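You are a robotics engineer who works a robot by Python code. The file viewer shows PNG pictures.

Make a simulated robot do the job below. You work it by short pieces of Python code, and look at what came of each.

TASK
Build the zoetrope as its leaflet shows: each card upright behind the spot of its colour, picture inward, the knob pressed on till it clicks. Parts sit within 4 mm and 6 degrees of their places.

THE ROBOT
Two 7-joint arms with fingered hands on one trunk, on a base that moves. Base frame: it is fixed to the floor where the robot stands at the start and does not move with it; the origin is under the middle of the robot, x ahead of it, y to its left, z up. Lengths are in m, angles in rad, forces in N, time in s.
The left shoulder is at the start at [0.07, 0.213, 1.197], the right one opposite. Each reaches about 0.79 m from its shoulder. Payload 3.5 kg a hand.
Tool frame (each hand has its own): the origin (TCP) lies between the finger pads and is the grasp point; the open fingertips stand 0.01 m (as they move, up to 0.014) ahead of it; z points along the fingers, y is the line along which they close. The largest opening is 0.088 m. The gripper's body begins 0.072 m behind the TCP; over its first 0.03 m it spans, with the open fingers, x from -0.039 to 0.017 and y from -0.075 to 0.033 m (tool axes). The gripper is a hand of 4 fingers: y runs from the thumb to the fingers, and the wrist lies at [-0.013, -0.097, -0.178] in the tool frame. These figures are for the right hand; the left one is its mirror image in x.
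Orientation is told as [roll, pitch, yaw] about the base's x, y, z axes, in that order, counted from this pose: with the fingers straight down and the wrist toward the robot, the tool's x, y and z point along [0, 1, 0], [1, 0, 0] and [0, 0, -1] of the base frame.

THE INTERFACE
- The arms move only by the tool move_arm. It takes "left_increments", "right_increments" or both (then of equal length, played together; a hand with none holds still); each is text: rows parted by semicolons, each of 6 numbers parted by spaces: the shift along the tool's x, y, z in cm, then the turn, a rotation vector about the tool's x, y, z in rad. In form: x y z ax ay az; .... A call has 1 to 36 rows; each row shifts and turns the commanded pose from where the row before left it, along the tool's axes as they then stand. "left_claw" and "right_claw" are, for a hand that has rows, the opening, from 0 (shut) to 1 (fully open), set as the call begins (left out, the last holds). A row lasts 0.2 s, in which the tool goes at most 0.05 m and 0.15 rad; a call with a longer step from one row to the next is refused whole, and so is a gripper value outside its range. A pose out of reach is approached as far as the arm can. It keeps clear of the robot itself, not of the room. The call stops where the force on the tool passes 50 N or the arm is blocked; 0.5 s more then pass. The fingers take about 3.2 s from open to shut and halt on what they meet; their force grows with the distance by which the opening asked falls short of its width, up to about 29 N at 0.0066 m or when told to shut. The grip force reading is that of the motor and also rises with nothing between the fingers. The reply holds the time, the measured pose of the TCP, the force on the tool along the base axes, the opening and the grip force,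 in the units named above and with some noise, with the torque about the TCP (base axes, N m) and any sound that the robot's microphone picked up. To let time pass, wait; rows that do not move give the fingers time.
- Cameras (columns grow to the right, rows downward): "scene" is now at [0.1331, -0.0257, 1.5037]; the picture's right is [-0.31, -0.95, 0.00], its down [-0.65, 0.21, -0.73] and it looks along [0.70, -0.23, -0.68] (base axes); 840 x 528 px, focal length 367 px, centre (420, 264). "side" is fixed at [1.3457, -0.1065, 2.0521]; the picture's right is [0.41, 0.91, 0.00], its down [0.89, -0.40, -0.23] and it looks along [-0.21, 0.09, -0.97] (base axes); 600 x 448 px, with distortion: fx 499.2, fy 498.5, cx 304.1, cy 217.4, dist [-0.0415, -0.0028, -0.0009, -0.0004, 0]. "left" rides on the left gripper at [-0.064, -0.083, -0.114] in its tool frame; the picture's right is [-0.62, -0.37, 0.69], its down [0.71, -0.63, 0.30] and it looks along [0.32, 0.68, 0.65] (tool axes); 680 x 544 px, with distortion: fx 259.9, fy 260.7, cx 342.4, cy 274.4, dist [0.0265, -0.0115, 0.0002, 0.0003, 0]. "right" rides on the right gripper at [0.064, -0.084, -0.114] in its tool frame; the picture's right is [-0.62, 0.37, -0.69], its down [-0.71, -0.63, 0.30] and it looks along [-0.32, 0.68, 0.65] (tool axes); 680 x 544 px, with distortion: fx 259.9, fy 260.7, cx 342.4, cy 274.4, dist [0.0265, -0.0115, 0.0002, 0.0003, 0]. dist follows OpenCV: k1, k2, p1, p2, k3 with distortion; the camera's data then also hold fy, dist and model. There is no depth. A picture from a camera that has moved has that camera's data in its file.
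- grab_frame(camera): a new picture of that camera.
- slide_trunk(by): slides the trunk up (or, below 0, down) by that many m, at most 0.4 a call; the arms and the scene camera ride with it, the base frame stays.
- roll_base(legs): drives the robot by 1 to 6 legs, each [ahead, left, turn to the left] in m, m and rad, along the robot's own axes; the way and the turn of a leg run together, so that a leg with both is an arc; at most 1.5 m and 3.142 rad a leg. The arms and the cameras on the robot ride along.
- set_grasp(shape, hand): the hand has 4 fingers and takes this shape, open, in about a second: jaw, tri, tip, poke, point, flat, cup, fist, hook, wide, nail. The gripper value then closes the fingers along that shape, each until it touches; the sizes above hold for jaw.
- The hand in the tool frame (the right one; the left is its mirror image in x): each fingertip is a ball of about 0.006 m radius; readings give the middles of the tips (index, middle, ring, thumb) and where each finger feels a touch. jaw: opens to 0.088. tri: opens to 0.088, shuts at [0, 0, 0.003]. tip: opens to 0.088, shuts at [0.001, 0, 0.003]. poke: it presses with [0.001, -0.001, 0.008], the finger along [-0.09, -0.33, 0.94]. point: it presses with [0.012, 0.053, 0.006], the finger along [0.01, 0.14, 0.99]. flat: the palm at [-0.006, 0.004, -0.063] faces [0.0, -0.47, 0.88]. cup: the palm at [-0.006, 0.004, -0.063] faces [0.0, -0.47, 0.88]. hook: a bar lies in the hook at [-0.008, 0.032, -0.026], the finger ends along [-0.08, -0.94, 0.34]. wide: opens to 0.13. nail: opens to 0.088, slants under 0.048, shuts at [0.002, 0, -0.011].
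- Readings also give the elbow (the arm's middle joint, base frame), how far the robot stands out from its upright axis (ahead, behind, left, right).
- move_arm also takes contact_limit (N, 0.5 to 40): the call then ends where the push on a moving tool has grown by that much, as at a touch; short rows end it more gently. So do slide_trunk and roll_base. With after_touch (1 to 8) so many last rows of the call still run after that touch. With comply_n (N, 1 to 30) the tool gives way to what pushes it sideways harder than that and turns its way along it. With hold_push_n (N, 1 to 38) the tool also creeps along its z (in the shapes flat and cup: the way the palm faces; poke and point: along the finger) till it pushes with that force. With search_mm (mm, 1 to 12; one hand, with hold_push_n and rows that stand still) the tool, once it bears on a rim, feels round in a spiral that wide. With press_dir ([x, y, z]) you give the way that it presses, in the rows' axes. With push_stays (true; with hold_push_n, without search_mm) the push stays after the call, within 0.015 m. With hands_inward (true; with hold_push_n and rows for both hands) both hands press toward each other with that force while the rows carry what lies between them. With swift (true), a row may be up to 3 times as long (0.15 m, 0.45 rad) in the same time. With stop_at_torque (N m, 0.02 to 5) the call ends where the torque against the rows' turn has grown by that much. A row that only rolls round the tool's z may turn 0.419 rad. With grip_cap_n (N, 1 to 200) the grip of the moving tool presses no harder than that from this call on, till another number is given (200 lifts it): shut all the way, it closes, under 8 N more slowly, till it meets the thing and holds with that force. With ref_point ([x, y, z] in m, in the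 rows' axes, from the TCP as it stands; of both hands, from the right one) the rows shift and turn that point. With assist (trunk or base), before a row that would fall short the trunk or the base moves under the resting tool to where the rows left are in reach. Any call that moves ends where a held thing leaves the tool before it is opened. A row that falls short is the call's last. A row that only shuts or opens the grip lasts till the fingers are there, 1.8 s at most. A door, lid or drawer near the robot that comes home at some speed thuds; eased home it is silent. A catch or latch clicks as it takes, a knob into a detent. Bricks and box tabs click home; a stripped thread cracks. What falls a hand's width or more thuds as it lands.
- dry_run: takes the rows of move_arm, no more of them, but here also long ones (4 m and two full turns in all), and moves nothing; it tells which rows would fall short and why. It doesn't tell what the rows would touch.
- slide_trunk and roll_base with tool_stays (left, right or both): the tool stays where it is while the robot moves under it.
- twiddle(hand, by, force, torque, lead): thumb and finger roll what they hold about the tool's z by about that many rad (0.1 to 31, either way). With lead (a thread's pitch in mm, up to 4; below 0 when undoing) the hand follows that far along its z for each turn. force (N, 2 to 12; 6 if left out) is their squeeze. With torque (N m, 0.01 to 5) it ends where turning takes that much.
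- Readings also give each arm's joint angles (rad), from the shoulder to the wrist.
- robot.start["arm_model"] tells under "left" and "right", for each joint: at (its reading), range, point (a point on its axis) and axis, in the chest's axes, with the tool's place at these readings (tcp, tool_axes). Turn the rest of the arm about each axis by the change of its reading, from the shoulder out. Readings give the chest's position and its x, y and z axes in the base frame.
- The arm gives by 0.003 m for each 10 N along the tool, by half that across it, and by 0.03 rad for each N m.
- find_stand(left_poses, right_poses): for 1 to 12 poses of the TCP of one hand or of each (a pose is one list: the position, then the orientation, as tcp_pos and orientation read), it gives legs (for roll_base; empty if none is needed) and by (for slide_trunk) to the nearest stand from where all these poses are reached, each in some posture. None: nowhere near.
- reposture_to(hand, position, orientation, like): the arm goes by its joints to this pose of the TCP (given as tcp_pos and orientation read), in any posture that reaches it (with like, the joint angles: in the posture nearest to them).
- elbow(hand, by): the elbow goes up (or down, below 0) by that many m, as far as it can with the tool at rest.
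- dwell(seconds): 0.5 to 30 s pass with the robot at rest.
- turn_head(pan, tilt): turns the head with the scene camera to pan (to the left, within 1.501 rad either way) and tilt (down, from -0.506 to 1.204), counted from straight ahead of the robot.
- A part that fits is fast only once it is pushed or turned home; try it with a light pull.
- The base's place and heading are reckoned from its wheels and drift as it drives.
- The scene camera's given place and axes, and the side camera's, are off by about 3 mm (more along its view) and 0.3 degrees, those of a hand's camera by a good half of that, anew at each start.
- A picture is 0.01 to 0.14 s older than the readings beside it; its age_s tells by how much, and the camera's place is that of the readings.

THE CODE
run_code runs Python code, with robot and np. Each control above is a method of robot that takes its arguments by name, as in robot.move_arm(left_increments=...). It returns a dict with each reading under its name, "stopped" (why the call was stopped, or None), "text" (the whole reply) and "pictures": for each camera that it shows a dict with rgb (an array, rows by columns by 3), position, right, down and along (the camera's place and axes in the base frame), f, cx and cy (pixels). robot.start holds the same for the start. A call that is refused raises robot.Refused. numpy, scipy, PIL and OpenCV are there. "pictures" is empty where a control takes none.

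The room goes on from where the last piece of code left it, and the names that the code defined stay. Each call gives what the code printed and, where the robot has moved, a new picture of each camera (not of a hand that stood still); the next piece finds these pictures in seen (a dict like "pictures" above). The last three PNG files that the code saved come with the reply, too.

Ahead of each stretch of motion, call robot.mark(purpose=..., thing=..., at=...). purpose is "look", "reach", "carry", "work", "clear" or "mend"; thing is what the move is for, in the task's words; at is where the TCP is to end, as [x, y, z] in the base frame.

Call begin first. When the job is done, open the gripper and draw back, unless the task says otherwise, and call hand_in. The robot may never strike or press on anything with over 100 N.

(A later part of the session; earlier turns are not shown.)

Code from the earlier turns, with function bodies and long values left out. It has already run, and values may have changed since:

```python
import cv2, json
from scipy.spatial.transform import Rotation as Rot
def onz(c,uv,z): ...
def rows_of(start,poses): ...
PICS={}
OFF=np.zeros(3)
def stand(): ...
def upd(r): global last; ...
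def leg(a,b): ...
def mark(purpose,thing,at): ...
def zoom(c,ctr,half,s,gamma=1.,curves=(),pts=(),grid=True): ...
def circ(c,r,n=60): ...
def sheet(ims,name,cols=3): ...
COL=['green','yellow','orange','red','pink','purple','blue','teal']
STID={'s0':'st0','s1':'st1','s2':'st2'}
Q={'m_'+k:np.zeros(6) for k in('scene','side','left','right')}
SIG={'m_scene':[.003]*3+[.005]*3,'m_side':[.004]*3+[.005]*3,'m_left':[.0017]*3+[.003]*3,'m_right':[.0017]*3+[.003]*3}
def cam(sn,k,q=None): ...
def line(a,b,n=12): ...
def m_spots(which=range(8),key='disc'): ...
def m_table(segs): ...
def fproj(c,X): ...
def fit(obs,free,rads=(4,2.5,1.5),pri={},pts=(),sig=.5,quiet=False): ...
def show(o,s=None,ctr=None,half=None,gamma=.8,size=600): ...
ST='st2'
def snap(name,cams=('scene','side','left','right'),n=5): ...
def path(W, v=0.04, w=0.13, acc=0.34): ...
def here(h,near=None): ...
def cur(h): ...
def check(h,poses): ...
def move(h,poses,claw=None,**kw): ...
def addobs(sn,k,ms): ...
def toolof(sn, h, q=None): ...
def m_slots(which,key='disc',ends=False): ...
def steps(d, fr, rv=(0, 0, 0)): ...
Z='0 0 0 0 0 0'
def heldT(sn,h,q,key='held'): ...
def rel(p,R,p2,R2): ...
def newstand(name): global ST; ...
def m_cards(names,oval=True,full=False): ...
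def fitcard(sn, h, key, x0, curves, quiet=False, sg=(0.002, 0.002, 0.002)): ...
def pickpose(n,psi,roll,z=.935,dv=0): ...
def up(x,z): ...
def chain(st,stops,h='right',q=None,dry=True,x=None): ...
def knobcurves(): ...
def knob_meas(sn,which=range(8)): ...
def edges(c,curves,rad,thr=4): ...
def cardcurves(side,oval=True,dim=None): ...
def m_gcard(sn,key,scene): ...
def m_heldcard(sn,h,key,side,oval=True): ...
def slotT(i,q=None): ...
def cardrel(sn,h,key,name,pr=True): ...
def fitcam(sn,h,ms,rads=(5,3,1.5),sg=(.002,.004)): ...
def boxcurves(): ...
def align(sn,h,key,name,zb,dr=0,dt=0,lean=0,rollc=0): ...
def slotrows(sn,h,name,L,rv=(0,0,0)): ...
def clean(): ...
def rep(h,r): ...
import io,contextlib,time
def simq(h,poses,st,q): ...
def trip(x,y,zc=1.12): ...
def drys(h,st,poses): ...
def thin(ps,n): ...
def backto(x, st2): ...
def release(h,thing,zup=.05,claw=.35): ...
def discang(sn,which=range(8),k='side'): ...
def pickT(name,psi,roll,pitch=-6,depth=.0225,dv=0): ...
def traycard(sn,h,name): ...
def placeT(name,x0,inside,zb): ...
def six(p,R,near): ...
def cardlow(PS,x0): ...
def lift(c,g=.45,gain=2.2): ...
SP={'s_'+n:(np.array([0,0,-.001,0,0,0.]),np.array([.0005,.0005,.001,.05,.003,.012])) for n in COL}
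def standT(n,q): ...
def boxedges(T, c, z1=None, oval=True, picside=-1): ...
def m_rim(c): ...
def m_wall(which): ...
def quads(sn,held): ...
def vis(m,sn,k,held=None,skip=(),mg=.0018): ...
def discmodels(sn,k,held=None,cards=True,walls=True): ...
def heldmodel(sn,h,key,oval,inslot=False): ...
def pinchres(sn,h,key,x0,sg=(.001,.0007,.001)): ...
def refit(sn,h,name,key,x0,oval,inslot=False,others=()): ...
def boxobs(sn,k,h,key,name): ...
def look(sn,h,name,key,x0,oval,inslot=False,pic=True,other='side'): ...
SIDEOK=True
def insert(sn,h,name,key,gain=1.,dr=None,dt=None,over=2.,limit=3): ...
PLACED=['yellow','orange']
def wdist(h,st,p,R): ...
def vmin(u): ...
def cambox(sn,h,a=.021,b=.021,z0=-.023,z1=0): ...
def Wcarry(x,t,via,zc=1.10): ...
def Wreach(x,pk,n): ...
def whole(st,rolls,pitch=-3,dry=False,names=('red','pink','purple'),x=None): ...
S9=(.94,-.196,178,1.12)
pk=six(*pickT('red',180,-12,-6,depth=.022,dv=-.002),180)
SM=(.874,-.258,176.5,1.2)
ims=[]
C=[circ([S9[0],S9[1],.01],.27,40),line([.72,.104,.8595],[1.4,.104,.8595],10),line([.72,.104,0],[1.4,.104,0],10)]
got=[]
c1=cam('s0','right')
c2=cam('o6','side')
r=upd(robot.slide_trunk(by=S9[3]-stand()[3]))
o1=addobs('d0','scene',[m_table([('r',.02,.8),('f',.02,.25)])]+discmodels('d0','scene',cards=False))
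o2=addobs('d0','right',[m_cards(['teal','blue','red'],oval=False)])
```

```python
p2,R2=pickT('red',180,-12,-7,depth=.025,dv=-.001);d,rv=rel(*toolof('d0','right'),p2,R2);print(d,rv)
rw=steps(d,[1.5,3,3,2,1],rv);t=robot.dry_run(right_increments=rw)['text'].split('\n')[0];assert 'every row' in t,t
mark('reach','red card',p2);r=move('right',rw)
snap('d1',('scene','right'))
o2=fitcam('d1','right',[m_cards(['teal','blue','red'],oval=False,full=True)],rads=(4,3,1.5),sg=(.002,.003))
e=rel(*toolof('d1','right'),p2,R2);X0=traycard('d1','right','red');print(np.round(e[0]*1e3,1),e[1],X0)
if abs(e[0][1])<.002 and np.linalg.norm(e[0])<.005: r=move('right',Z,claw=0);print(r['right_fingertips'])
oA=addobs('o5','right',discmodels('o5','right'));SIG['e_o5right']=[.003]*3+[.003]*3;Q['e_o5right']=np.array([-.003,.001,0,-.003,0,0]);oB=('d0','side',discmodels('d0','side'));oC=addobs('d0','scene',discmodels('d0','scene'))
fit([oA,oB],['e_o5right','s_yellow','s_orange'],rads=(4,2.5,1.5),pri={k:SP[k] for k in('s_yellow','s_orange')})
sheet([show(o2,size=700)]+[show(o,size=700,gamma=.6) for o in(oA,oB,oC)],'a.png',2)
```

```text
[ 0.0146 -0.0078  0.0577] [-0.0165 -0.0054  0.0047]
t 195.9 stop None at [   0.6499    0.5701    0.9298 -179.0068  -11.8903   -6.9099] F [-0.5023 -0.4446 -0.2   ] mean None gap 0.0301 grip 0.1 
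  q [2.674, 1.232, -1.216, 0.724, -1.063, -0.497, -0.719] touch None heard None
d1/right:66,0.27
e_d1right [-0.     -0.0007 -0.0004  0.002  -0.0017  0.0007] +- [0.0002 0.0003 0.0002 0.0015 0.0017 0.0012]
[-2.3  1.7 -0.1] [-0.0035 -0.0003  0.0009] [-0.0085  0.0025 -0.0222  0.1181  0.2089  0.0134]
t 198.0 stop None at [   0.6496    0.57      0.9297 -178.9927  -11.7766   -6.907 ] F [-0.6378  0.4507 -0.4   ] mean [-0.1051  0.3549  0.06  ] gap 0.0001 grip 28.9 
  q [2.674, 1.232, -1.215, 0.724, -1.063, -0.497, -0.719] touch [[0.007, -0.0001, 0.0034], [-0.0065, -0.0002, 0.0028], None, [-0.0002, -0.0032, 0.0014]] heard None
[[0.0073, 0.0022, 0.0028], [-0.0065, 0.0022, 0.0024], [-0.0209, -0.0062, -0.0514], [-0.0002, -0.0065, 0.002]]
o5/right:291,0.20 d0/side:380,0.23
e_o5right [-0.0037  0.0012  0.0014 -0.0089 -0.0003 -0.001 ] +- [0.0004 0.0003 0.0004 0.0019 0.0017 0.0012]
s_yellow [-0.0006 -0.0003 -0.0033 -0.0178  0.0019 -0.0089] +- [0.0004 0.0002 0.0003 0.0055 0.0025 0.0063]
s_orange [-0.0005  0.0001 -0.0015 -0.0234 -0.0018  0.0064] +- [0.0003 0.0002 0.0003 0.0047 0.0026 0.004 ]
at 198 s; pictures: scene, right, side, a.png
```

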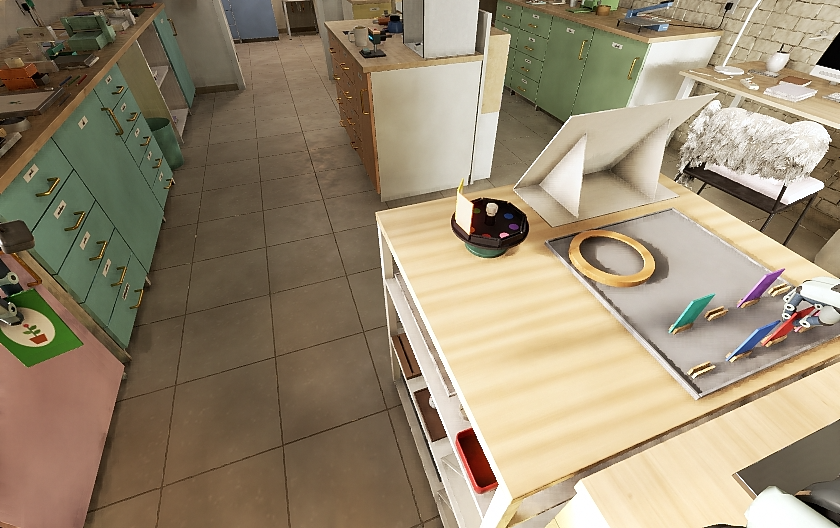

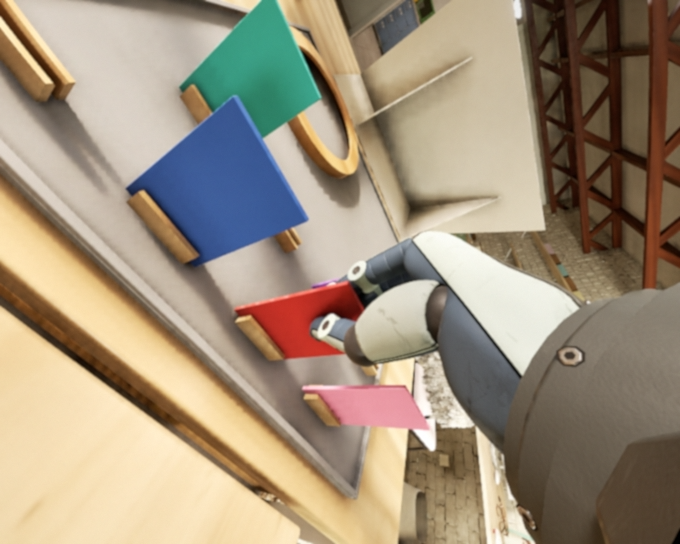

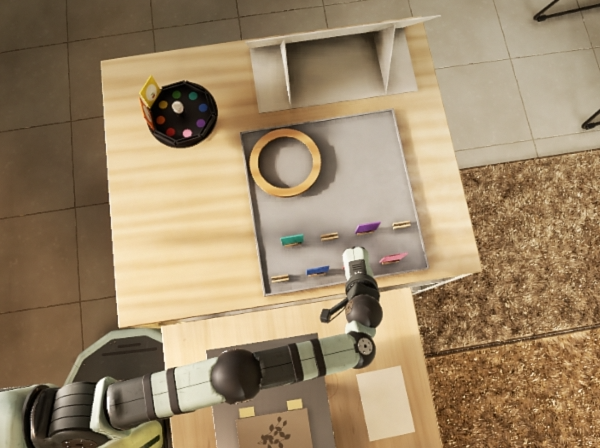

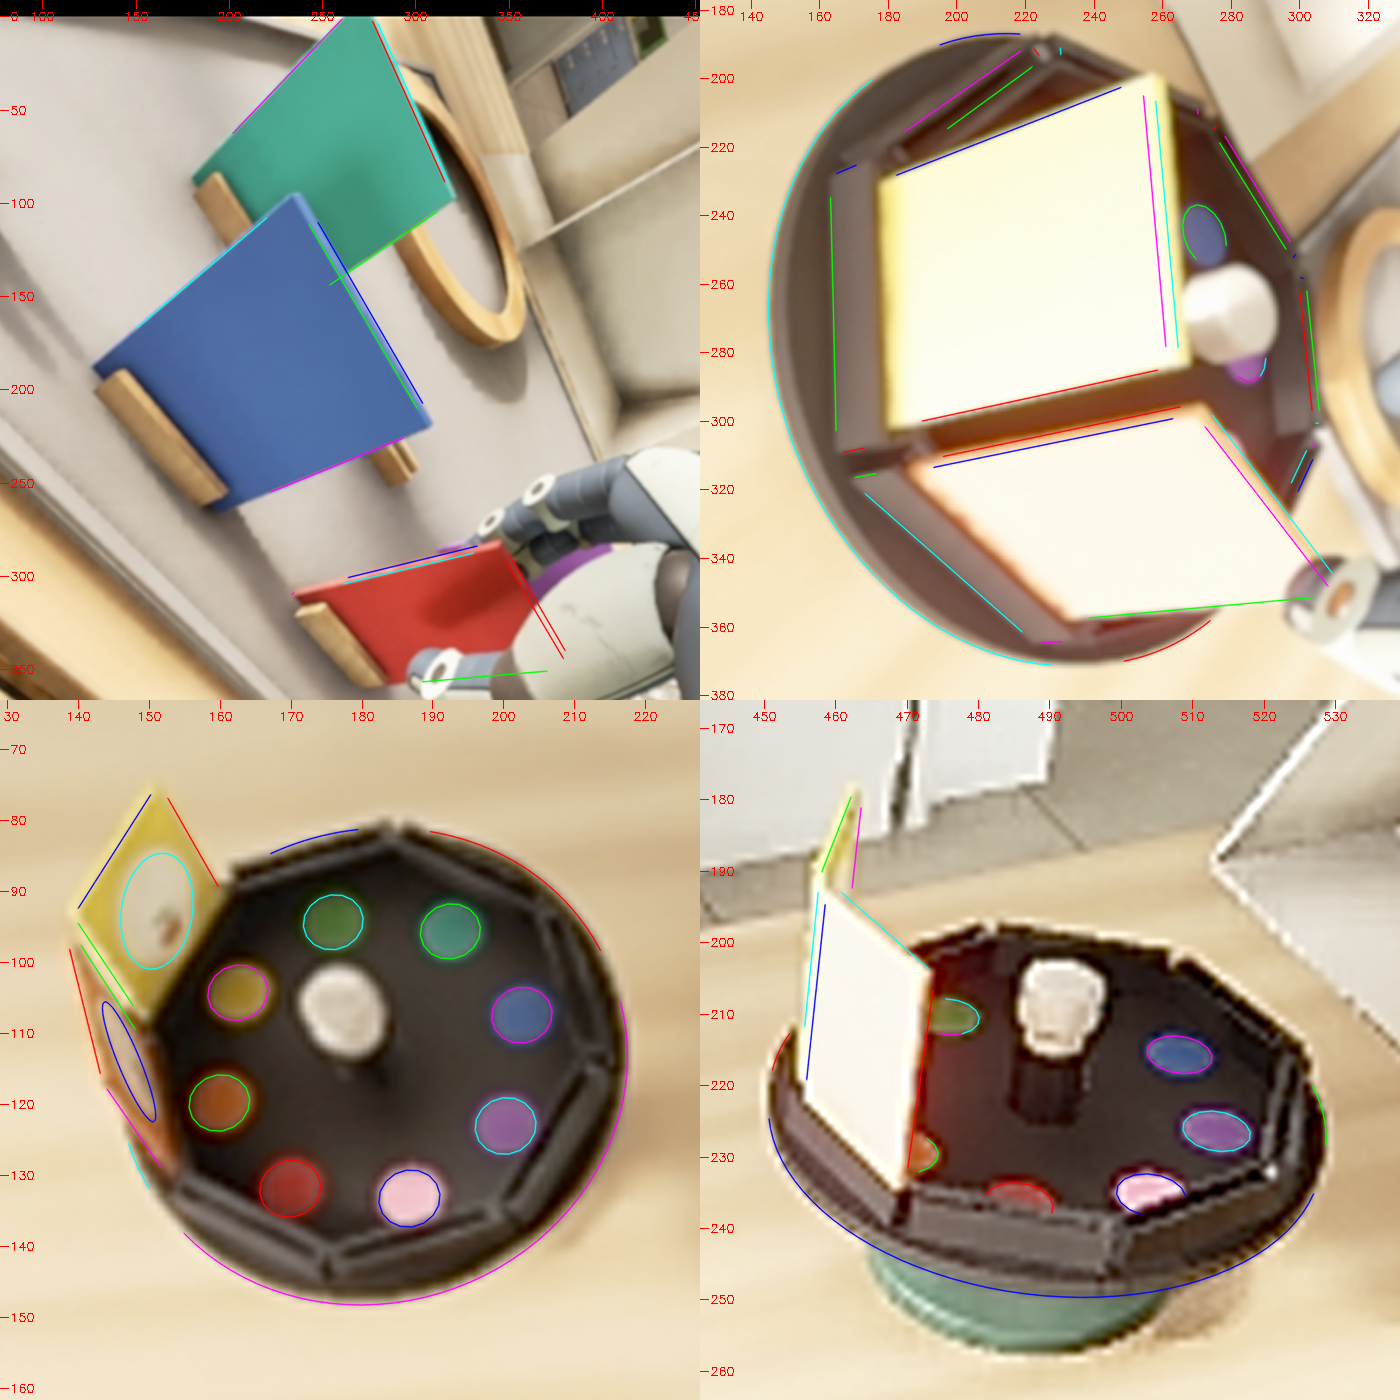

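```python
SP={'s_'+n:(np.array([0,0,-.0013,0,0,0.]),np.array([.0004,.0004,.0002,.025,.002,.01])) for n in COL}
for n in PLACED: Q['s_'+n]=np.array([-.0003,0,-.0013,-.02,0,0])
def look(sn,h,name,key,x0,oval,inslot=False,pic=True,other='side',e0=None,new=True):
    if new: snap(sn,('scene','side',h))
    side=1 if h=='right' else -1;cv=cardcurves(side,oval)
    if inslot: cv=[cv[0][:-2],cv[1][:-2],cv[2],cv[3],cv[5][:-4]]+cv[6:]
    Q['e_'+sn+h]=np.zeros(6) if e0 is None else np.array(e0,float)
    fitcard(sn,h,key,x0,cv,quiet=True)
    d0=Q['dp'].copy()
    if SIDEOK:
        os_=(sn,'side',[vis(m_spots(range(8),'dp'),sn,'side',(h,key))])
        fit([os_],['dp'],rads=(2,1.5),pri={'dp':(d0,np.array([.0003,.0003,.00005,.05]))},quiet=True);print('disc',Q['dp'],d0[3]);Q['dp'][:3]=d0[:3]
    for rads,cards in(((6,4,3),False),((3,2,1.5),True)):
        oc=addobs(sn,h,discmodels(sn,h,(h,key),cards=cards));SIG['e_'+sn+h]=[.002]*3+[.003,.003,.004 if SIDEOK else .02]
        fr=['s_'+n for n in PLACED] if cards else []
        fit([oc],['e_'+sn+h]+fr,rads=rads,pri={k:SP[k] for k in fr},quiet=True)
    print('cam',Q['e_'+sn+h],{n:round(Q['s_'+n][3],3) for n in PLACED})
    o=refit(sn,h,name,key,x0,oval,inslot)
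    if pic:
        c=cam(sn,h);ctr=fproj(c,slotT(COL.index(name))[0][None]+[0,0,.012])[0]
        sheet([show((sn,h,oc[2]+o[2]),gamma=.5,size=750),show((sn,h,o[2]+[m_slots([COL.index(name)],'dp',True)]),gamma=.5,size=750),zoom(c,ctr,45,750/90,.5),show(boxobs(sn,other,h,key,name),size=750,gamma=.6)],'a.png',2)
    return oc,o
X0[1]-=.001
x=here('right',180);tgt=six(*placeT('red',X0,False,.028),144);t2=tgt.copy();t2[:3]+=slotT(3)[1]@[0,.002,0];print(tgt)
W=[up(x,x[2]+.02),x+[-.001,0,.055,0,-1,0],x+[-.015,-.01,.135,-2,-5,2],[.45,.35,1.10,160,-12,-5],up(t2,1.10)+np.r_[slotT(3)[1]@[.003,.003,0],0,0,0],up(t2,1.04),t2]
PS=[(cur('right')[0]+[0,0,dz],cur('right')[1]) for dz in(.006,.02)]+path(W,v=.045,w=.14,acc=.26)
check('right',PS);cardlow(PS,X0)
```

```text
[  0.2791   0.1671   1.0153 143.9314 -11.9873  -6.7861]
rows 21 err 0.0002 margin 0.07 wd 0.520 leaflet [0.635 0.426 0.37  0.234 0.234] q [ 2.1  -0.33 -0.84  1.17 -0.34 -0.48  0.79] elbow [ 0.616 -0.046  1.248]
every row is in reach
[0.65  0.57  0.936] [-179.  -12.   -7.] [0.65  0.599 0.871] [0.651 0.548 0.871]
[0.65 0.57 0.95] [-179.  -12.   -7.] [0.65  0.599 0.885] [0.651 0.548 0.885]
[0.649 0.57  0.961] [-179.  -12.   -7.] [0.65  0.6   0.896] [0.651 0.548 0.896]
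[0.647 0.569 0.983] [-179.  -13.   -7.] [0.648 0.599 0.919] [0.649 0.548 0.918]
[0.643 0.566 1.016] [-180.  -14.   -6.] [0.645 0.598 0.953] [0.645 0.547 0.951]
[0.626 0.549 1.05 ] [178. -16.  -5.] [0.63  0.583 0.987] [0.628 0.531 0.984]
[0.6   0.52  1.066] [175. -16.  -5.] [0.605 0.553 1.003] [0.601 0.502 1.   ]
[0.572 0.488 1.076] [173. -15.  -5.] [0.579 0.521 1.013] [0.572 0.47  1.01 ]
[0.544 0.457 1.082] [170. -14.  -5.] [0.553 0.488 1.019] [0.543 0.437 1.017]
[0.515 0.424 1.087] [167. -14.  -5.] [0.526 0.454 1.024] [0.514 0.404 1.022]
[0.487 0.392 1.091] [164. -13.  -5.] [0.499 0.421 1.028] [0.484 0.372 1.026]
[0.458 0.36  1.095] [161. -13.  -5.] [0.471 0.388 1.031] [0.454 0.339 1.03 ]
[0.43  0.329 1.098] [158. -12.  -5.] [0.444 0.355 1.033] [0.424 0.307 1.033]
[0.401 0.297 1.099] [155. -12.  -6.] [0.416 0.322 1.035] [0.394 0.276 1.035]
[0.372 0.265 1.1  ] [152. -12.  -6.] [0.388 0.29  1.035] [0.364 0.244 1.035]
[0.343 0.233 1.099] [150. -12.  -6.] [0.359 0.258 1.035] [0.333 0.213 1.035]
[0.314 0.202 1.095] [147. -12.  -6.] [0.331 0.226 1.031] [0.303 0.182 1.031]
[0.286 0.173 1.081] [144. -12.  -7.] [0.305 0.196 1.016] [0.274 0.154 1.016]
[0.281 0.169 1.049] [144. -12.  -7.] [0.299 0.192 0.984] [0.269 0.15  0.984]
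[0.28  0.169 1.027] [144. -12.  -7.] [0.299 0.192 0.962] [0.268 0.15  0.962]
[0.28  0.169 1.015] [144. -12.  -7.] [0.299 0.192 0.951] [0.268 0.15  0.951]
at 198 s; pictures: scene, side
```

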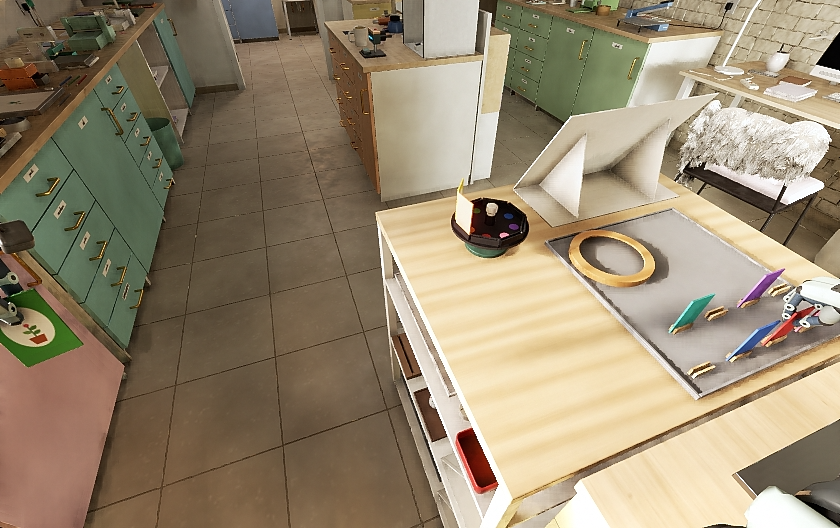

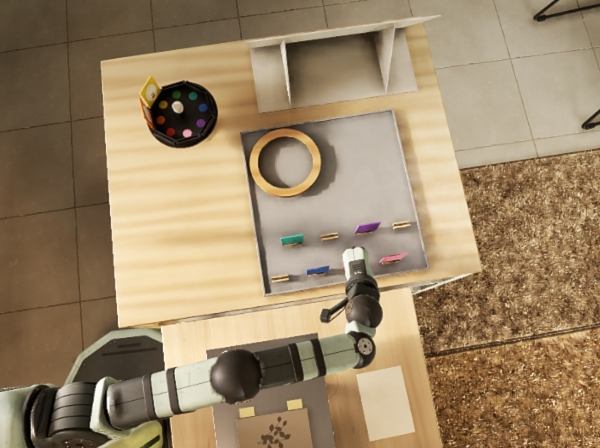

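```python
mark('carry','red card',tgt[:3]-[0,0,.029]);r=move('right',PS)
oc,o=look('d2','right','red','x_r',X0,False,e0=[-.002,.001,0,0,0,0])
```

```text
t 203.4 stop None at [  0.2785   0.1698   1.0138 143.8856 -12.052   -7.2657] F [-0.2898 -0.0774 -0.2   ] mean None gap 0.0001 grip 28.5 
  q [2.11, -0.339, -0.829, 1.206, -0.323, -0.457, 0.78] touch [[0.0067, -0.0001, 0.0029], [-0.0073, -0.0004, 0.0029], None, [-0.0006, -0.003, 0.0027]] heard None
disc [ 0.2216  0.2137  0.9227 -2.9856] -2.9866987476838918
cam [-0.0002 -0.0006 -0.001  -0.0003  0.0009 -0.0003] {'yellow': np.float64(-0.009), 'orange': np.float64(-0.02)}
x_r [-0.0077  0.0033 -0.024   0.1689  0.1945  0.0632] bloom [-0.0001] pinch [-0.9033 -0.8003  1.8589]
radial,tang,z(mm): cornerA [ 1.41 25.33 27.92] cornerB [ -1.47 -26.18  27.31] mid [-0.03 -0.43 27.61] top [ -3.08  -1.29 115.66]
at 203 s; pictures: scene, right, side, a.png
```

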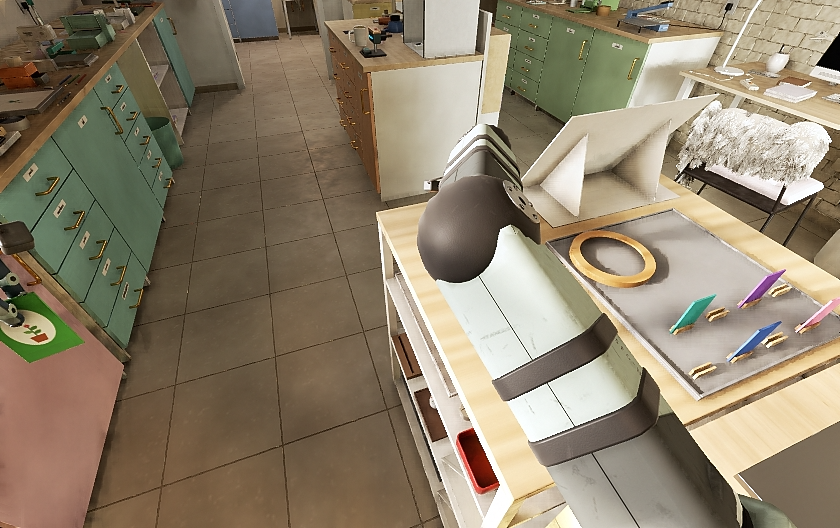

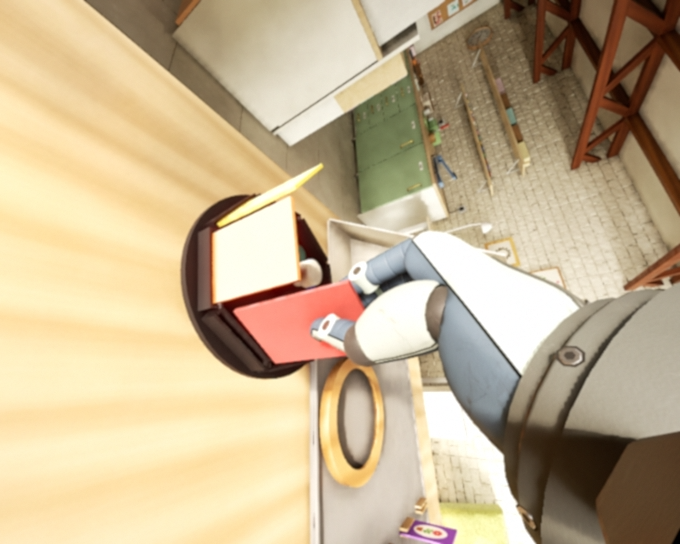

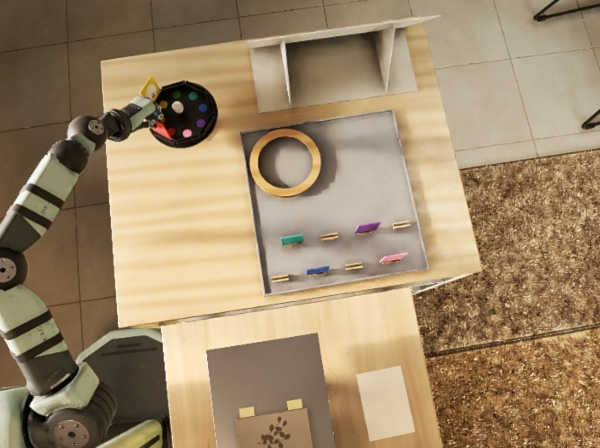

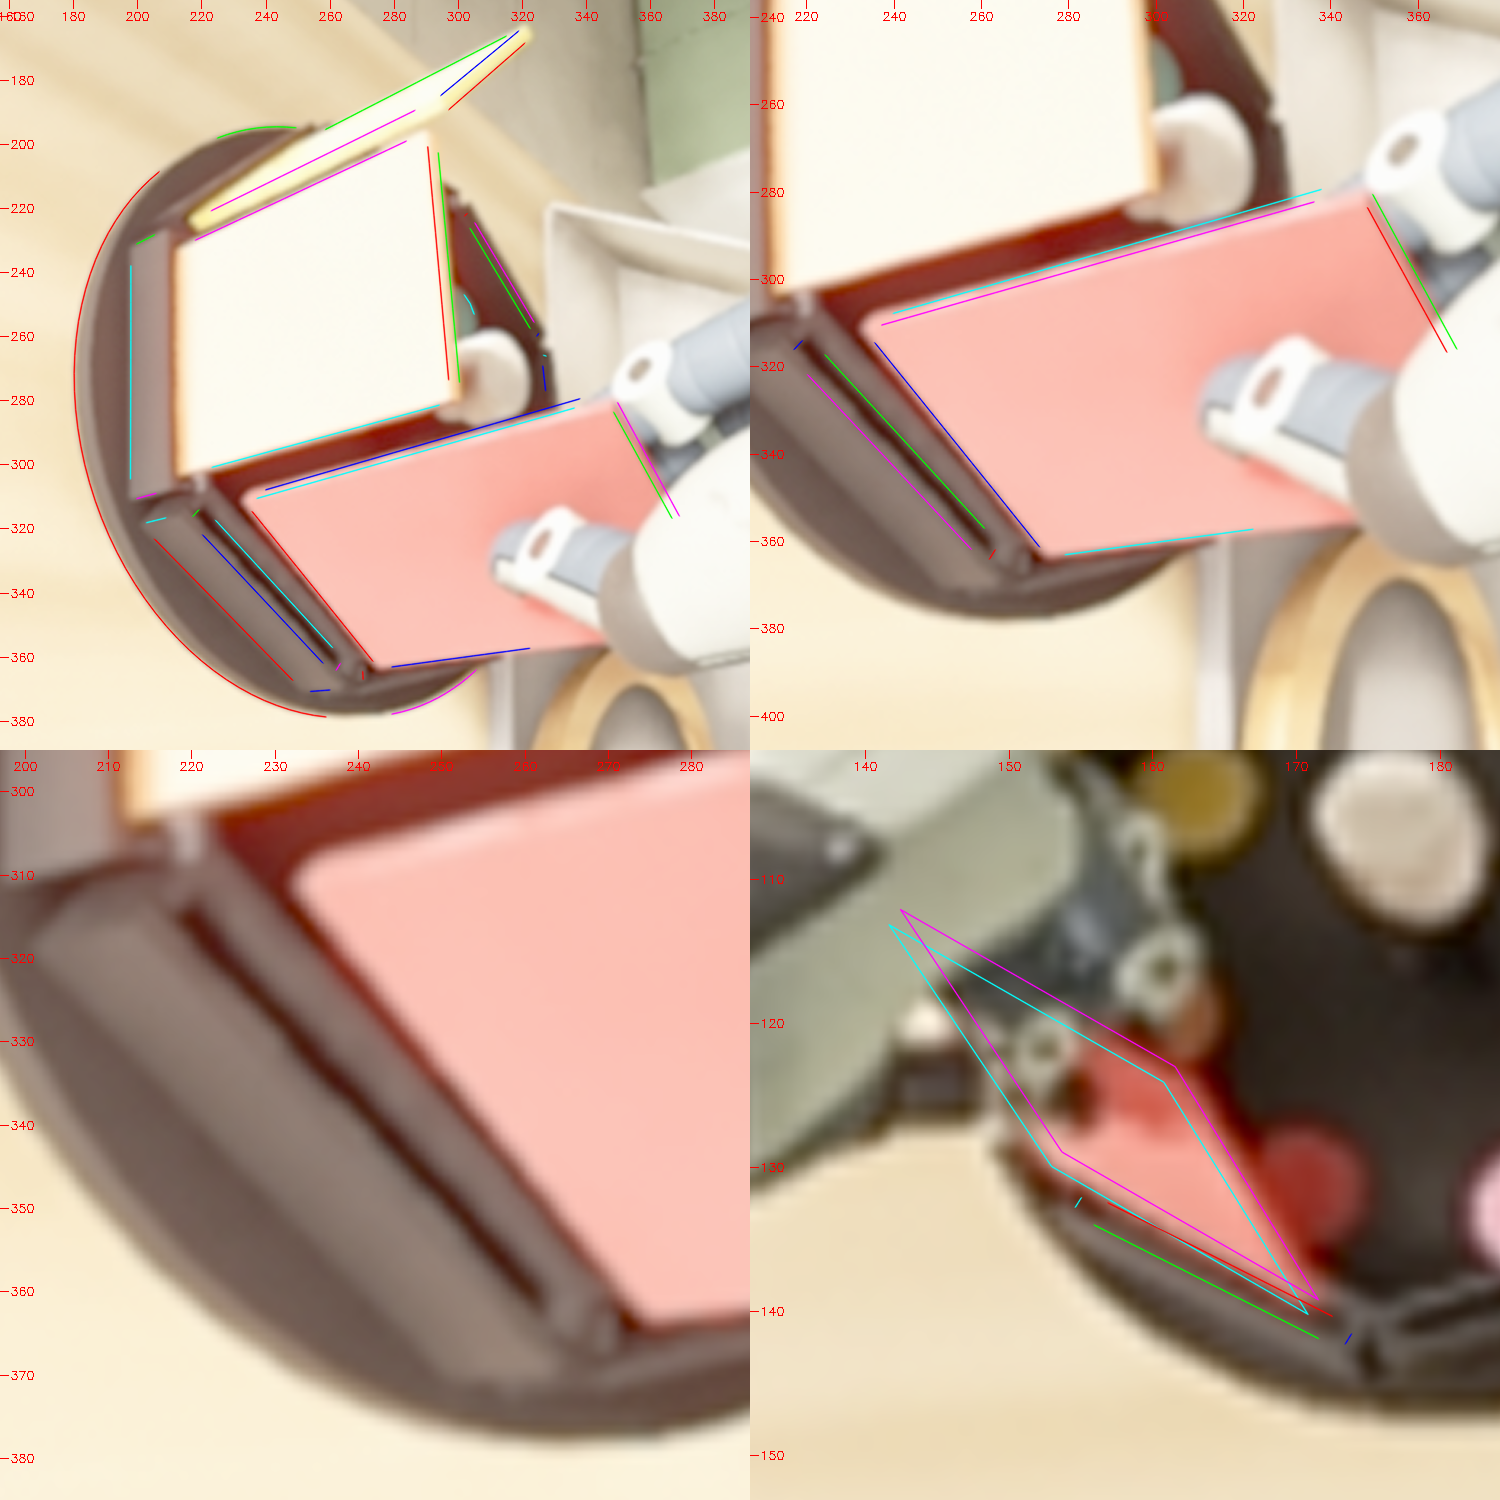

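```python
def handvis(m,sn,k,h):
    # leave out the points that the fingers may hide from a fixed camera
    c=cam(sn,k);p,R=toolof(sn,h);s=1 if h=='right' else -1;keep=[]
    B=[([0,.012,-.012],[.017,.014,.022]),([0,-.016,-.010],[.010,.016,.02]),([-.01*s,-.005,-.07],[.032,.045,.04]),([-.012*s,-.07,-.14],[.04,.05,.06])]
    for j,C in enumerate(m(Q,c)):
        ok=np.ones(len(C),bool);d=(C-c['position'])@R
        for b,hs in B:
            o=R.T@(c['position']-p)-b;hs=np.array(hs);t1=(-hs-o)/d;t2=(hs-o)/d;tn=np.minimum(t1,t2).max(1);tf=np.maximum(t1,t2).min(1);ok&=~((tn<tf)&(tn<1.003))
        i=0
        while i<len(ok):
            e=i
            while e<len(ok) and ok[e]: e+=1
            if e-i>=3: keep.append((j,i,e))
            i=e+1
    return lambda q,c:(lambda cv:[cv[j][a:b] for j,a,b in keep])(m(q,c))
def refit2(sn,h,name,key,x0,oval,others=('side',),inslot=False):
    o=(sn,h,[heldmodel(sn,h,key,oval,inslot)])
    oo=[(sn,k,[handvis(vis(boxedges(lambda q:heldT(sn,h,q,key),cam(sn,k),oval=False,z1=.068 if inslot else None),sn,k),sn,k,h)]) for k in others]
    oo=[a for a in oo if len(a[2][0](Q,cam(a[0],a[1])))]
    fit([o]+oo,[key,'x_b'],rads=(1.5,1.2),pri={'x_b':(0,.0003)},extra=pinchres(sn,h,key,x0))
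    print('pinch',pinchres(sn,h,key,x0)(Q));cardrel(sn,h,key,name);return [o]+oo
oo=refit2('d2','right','red','x_r',X0,False)
d,rv,p2,R2=align('d2','right','x_r','red',.015)
rw=steps(d,[1,2,2,1],rv)+'; '+Z;t=robot.dry_run(right_increments=rw)['text'].split('\n')[0];assert 'every row' in t,t
r=move('right',rw)
oc,o=look('d3','right','red','x_r',X0,False,e0=Q['e_d2right'])
oo=refit2('d3','right','red','x_r',X0,False)
```

```text
d2/right:71,0.15 d2/side:31,0.30
x_r [-0.0077  0.0033 -0.024   0.1671  0.193   0.0628] +- [0.0002 0.0003 0.0004 0.0037 0.0036 0.005 ]
x_b [-0.] +- [0.0001]
pinch [-0.9104 -0.8663  1.8422]
radial,tang,z(mm): cornerA [ 1.24 25.43 27.94] cornerB [ -1.61 -26.09  27.25] mid [-0.19 -0.33 27.6 ] top [ -3.08  -1.34 115.64]
d [ 1.59 -3.99 12.03] rv [-0.043  0.019 -0.046] to [0.2801 0.1675 1.0005] [146.6331 -11.301   -9.3392]
t 204.8 stop None at [  0.2798   0.1685   1.0015 146.6228 -11.3819  -8.8851] F [ 0.7795 -0.2059  0.1   ] mean None gap 0.0001 grip 29.4 
  q [2.107, -0.358, -0.829, 1.285, -0.321, -0.333, 0.75] touch [[0.0069, 0.0002, 0.0033], [-0.0065, 0.0001, 0.0027], None, [0.0, -0.0034, 0.0016]] heard None
disc [ 0.2216  0.2137  0.9227 -2.9861] -2.985574285257925
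cam [-0.0009 -0.0008  0.0006 -0.0006  0.0001  0.0002] {'yellow': np.float64(-0.008), 'orange': np.float64(-0.019)}
x_r [-0.0089  0.0031 -0.0235  0.1615  0.2078  0.0533] bloom [0.0001] pinch [ 0.0213 -0.8982  1.5504]
radial,tang,z(mm): cornerA [-0.94 25.47 14.25] cornerB [ -0.37 -26.12  14.97] mid [-0.66 -0.32 14.61] top [ -1.13   0.91 102.7 ]
d3/right:74,0.10 d3/side:30,0.19
x_r [-0.0091  0.0026 -0.0235  0.1539  0.2113  0.05  ] +- [0.0002 0.0004 0.0004 0.0038 0.0029 0.0043]
x_b [0.0001] +- [0.0001]
pinch [ 0.1313 -0.4694  1.5529]
radial,tang,z(mm): cornerA [-1.21 25.37 14.16] cornerB [ -0.41 -26.21  15.06] mid [-0.81 -0.42 14.61] top [ -0.66   1.12 102.69]
at 205 s; pictures: scene, right, side, a.png
```

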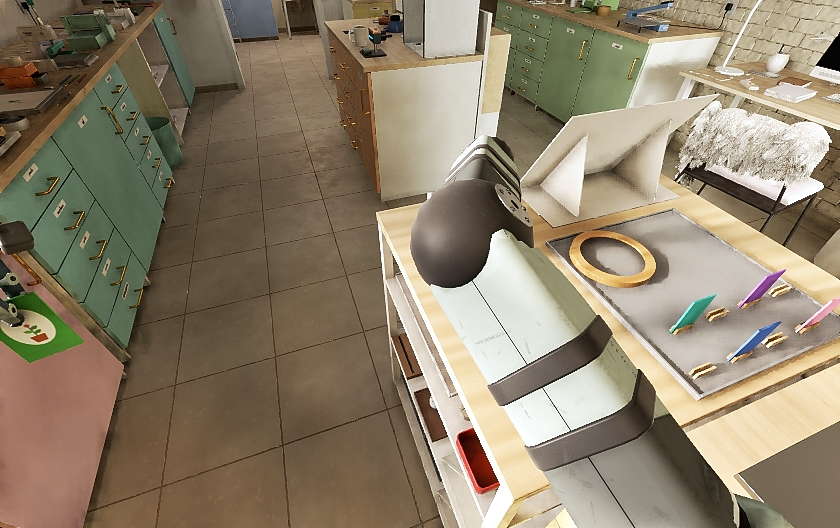

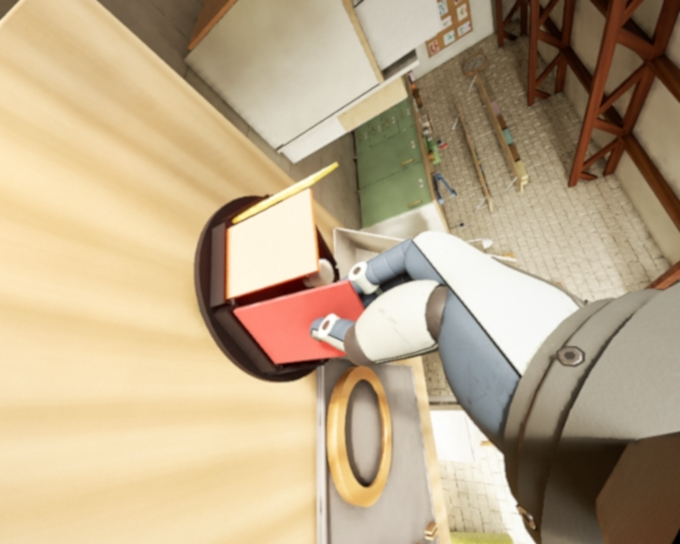

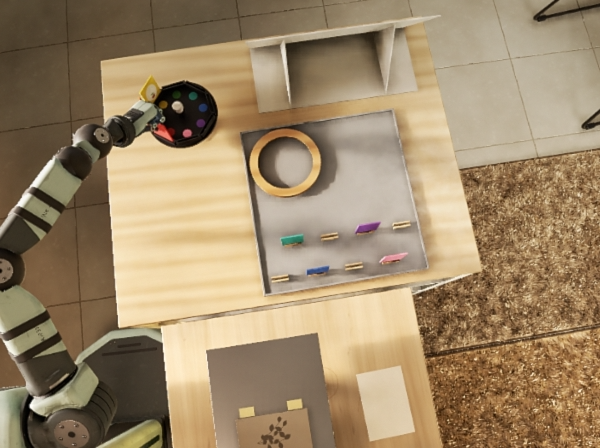

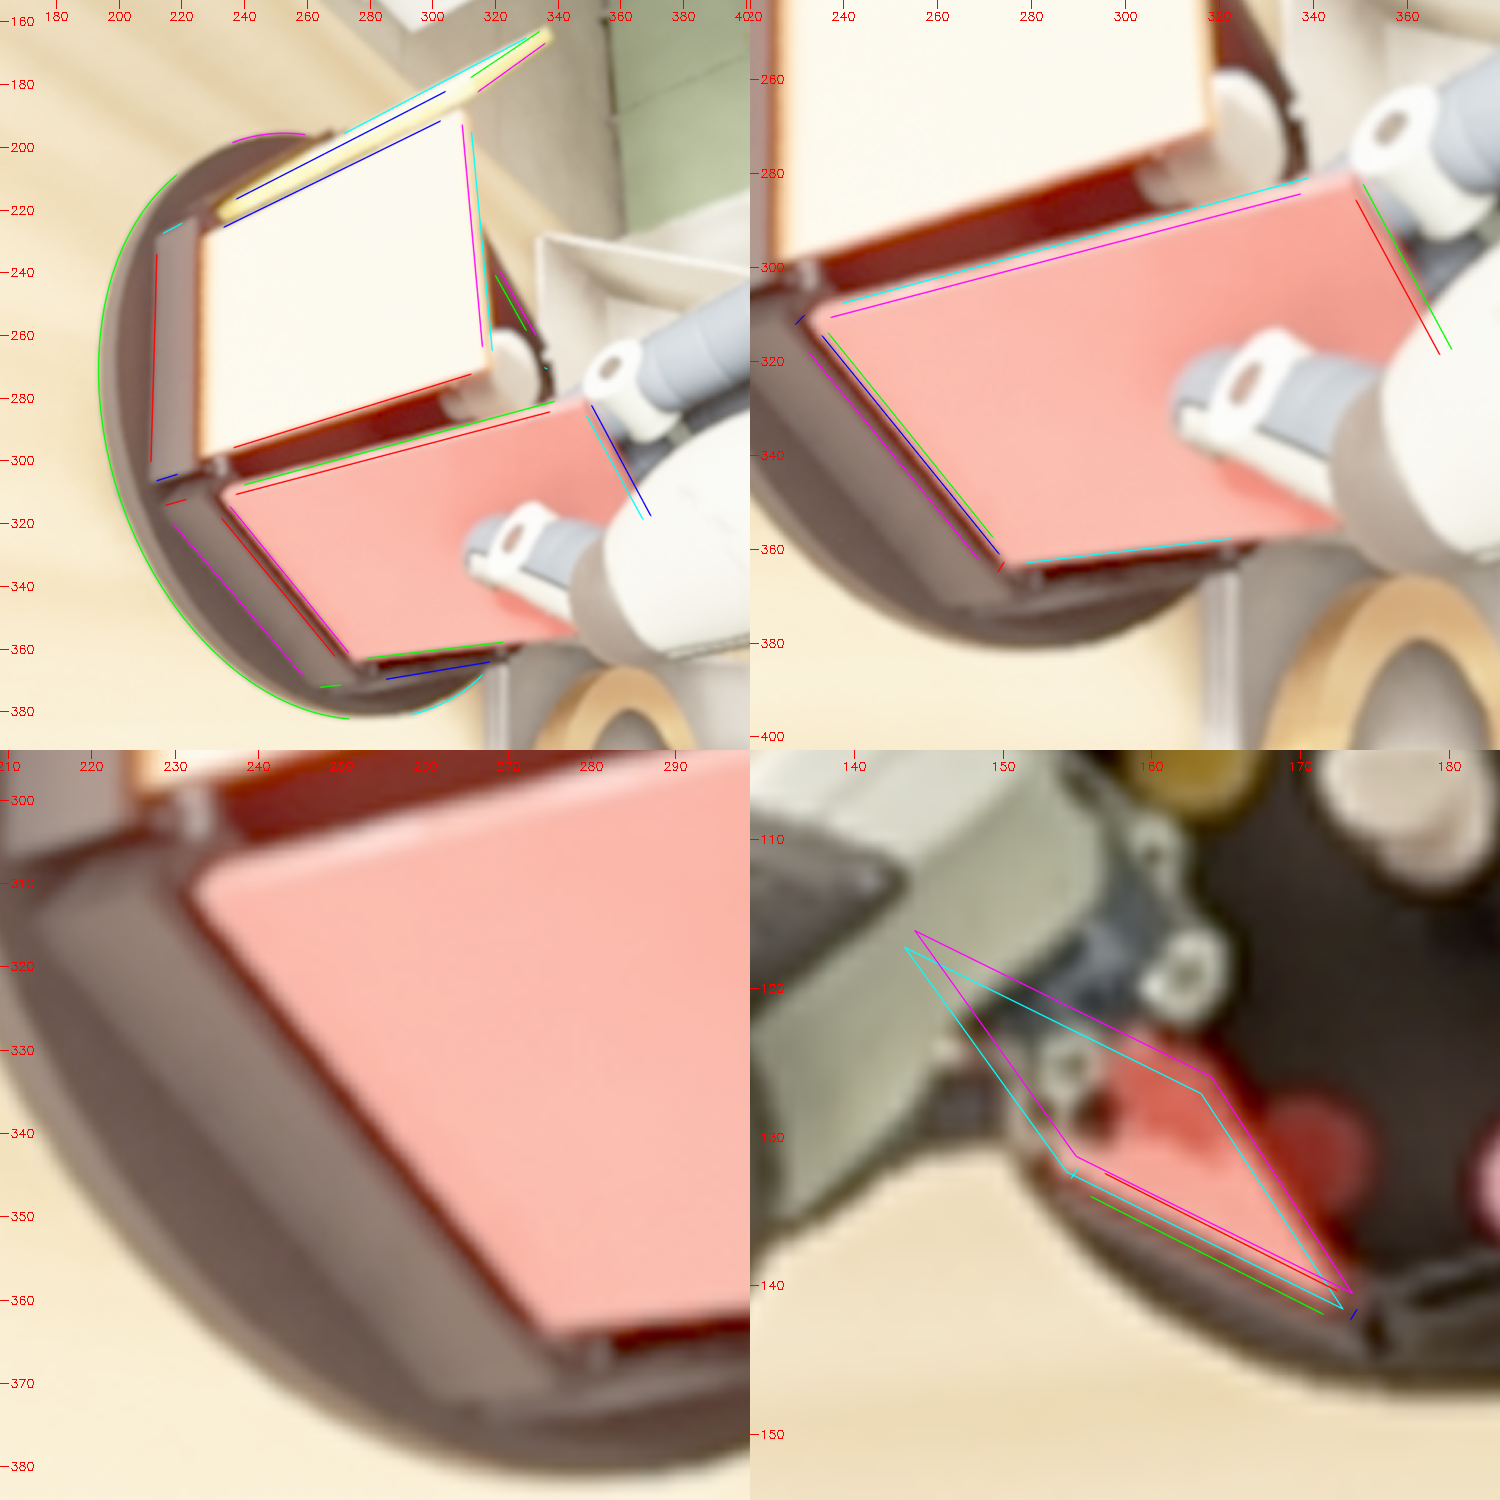

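```python
def insert(sn,h,name,key,dr=0,dt=0,over=2.,limit=3,rg=.8):
    C=cardrel(sn,h,key,name,False)*1e3;m=C[2];pt,Rt=toolof(sn,h);ps,Rs=slotT(COL.index(name))
    with contextlib.redirect_stdout(io.StringIO()): rv=align(sn,h,key,name,0)[1]*rg
    R2=Rot.from_rotvec(rv).as_matrix();x=Q[key];foot=x[:3]+cv2.Rodrigues(x[3:])[0]@[0,0,Q['x_dim'][2]]
    zs=([m[2]] if m[2]<14.4 else [])+[z for z in(13.8,12.3,10.8,9,7,4.5,2,0,-1.3,-1.3-over/2,-1.3-over) if z<m[2]-.2];zs+=zs[-1:]*2
    rw=rows_of((np.zeros(3),np.eye(3)),[(Rt.T@(ps+Rs@np.array([dr,dt,z])*1e-3-pt)-R2@foot,R2) for z in zs])
    t=robot.dry_run(**{h+'_increments':rw})['text'].split('\n')[0];assert 'every row' in t,t
    return move(h,rw,contact_limit=limit)
r=insert('d3','right','red','x_r')
oc,o=look('d4','right','red','x_r',X0,False,inslot=True,e0=Q['e_d3right'])
```

```text
t 207.6 stop None at [  0.2796   0.1691   0.984  145.7389 -12.1725  -8.9695] F [-0.8953 -0.1355  1.5   ] mean [-0.0111  0.3904  1.2   ] gap 0.0001 grip 28.8 
  q [2.161, -0.272, -0.564, 1.297, -0.03, -0.349, 0.569] touch [[0.0076, -0.0001, 0.0032], [-0.0067, -0.0001, 0.0025], None, [0.0001, -0.0031, 0.0021]] heard None
disc [ 0.2214  0.2136  0.9227 -2.9767] -2.986081317674861
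cam [-0.0009 -0.0001  0.0007 -0.0014 -0.0027  0.0066] {'yellow': np.float64(-0.007), 'orange': np.float64(-0.008)}
x_r [-0.0082  0.0032 -0.0228  0.1797  0.2208  0.0913] bloom [-0.] pinch [-0.9479 -0.8193  0.8576]
radial,tang,z(mm): cornerA [ 1.66 24.14 -2.42] cornerB [ -0.84 -27.39  -1.67] mid [ 0.41 -1.62 -2.05] top [-1.25 -0.27 86.03]
at 208 s; pictures: scene, right, side, a.png
```

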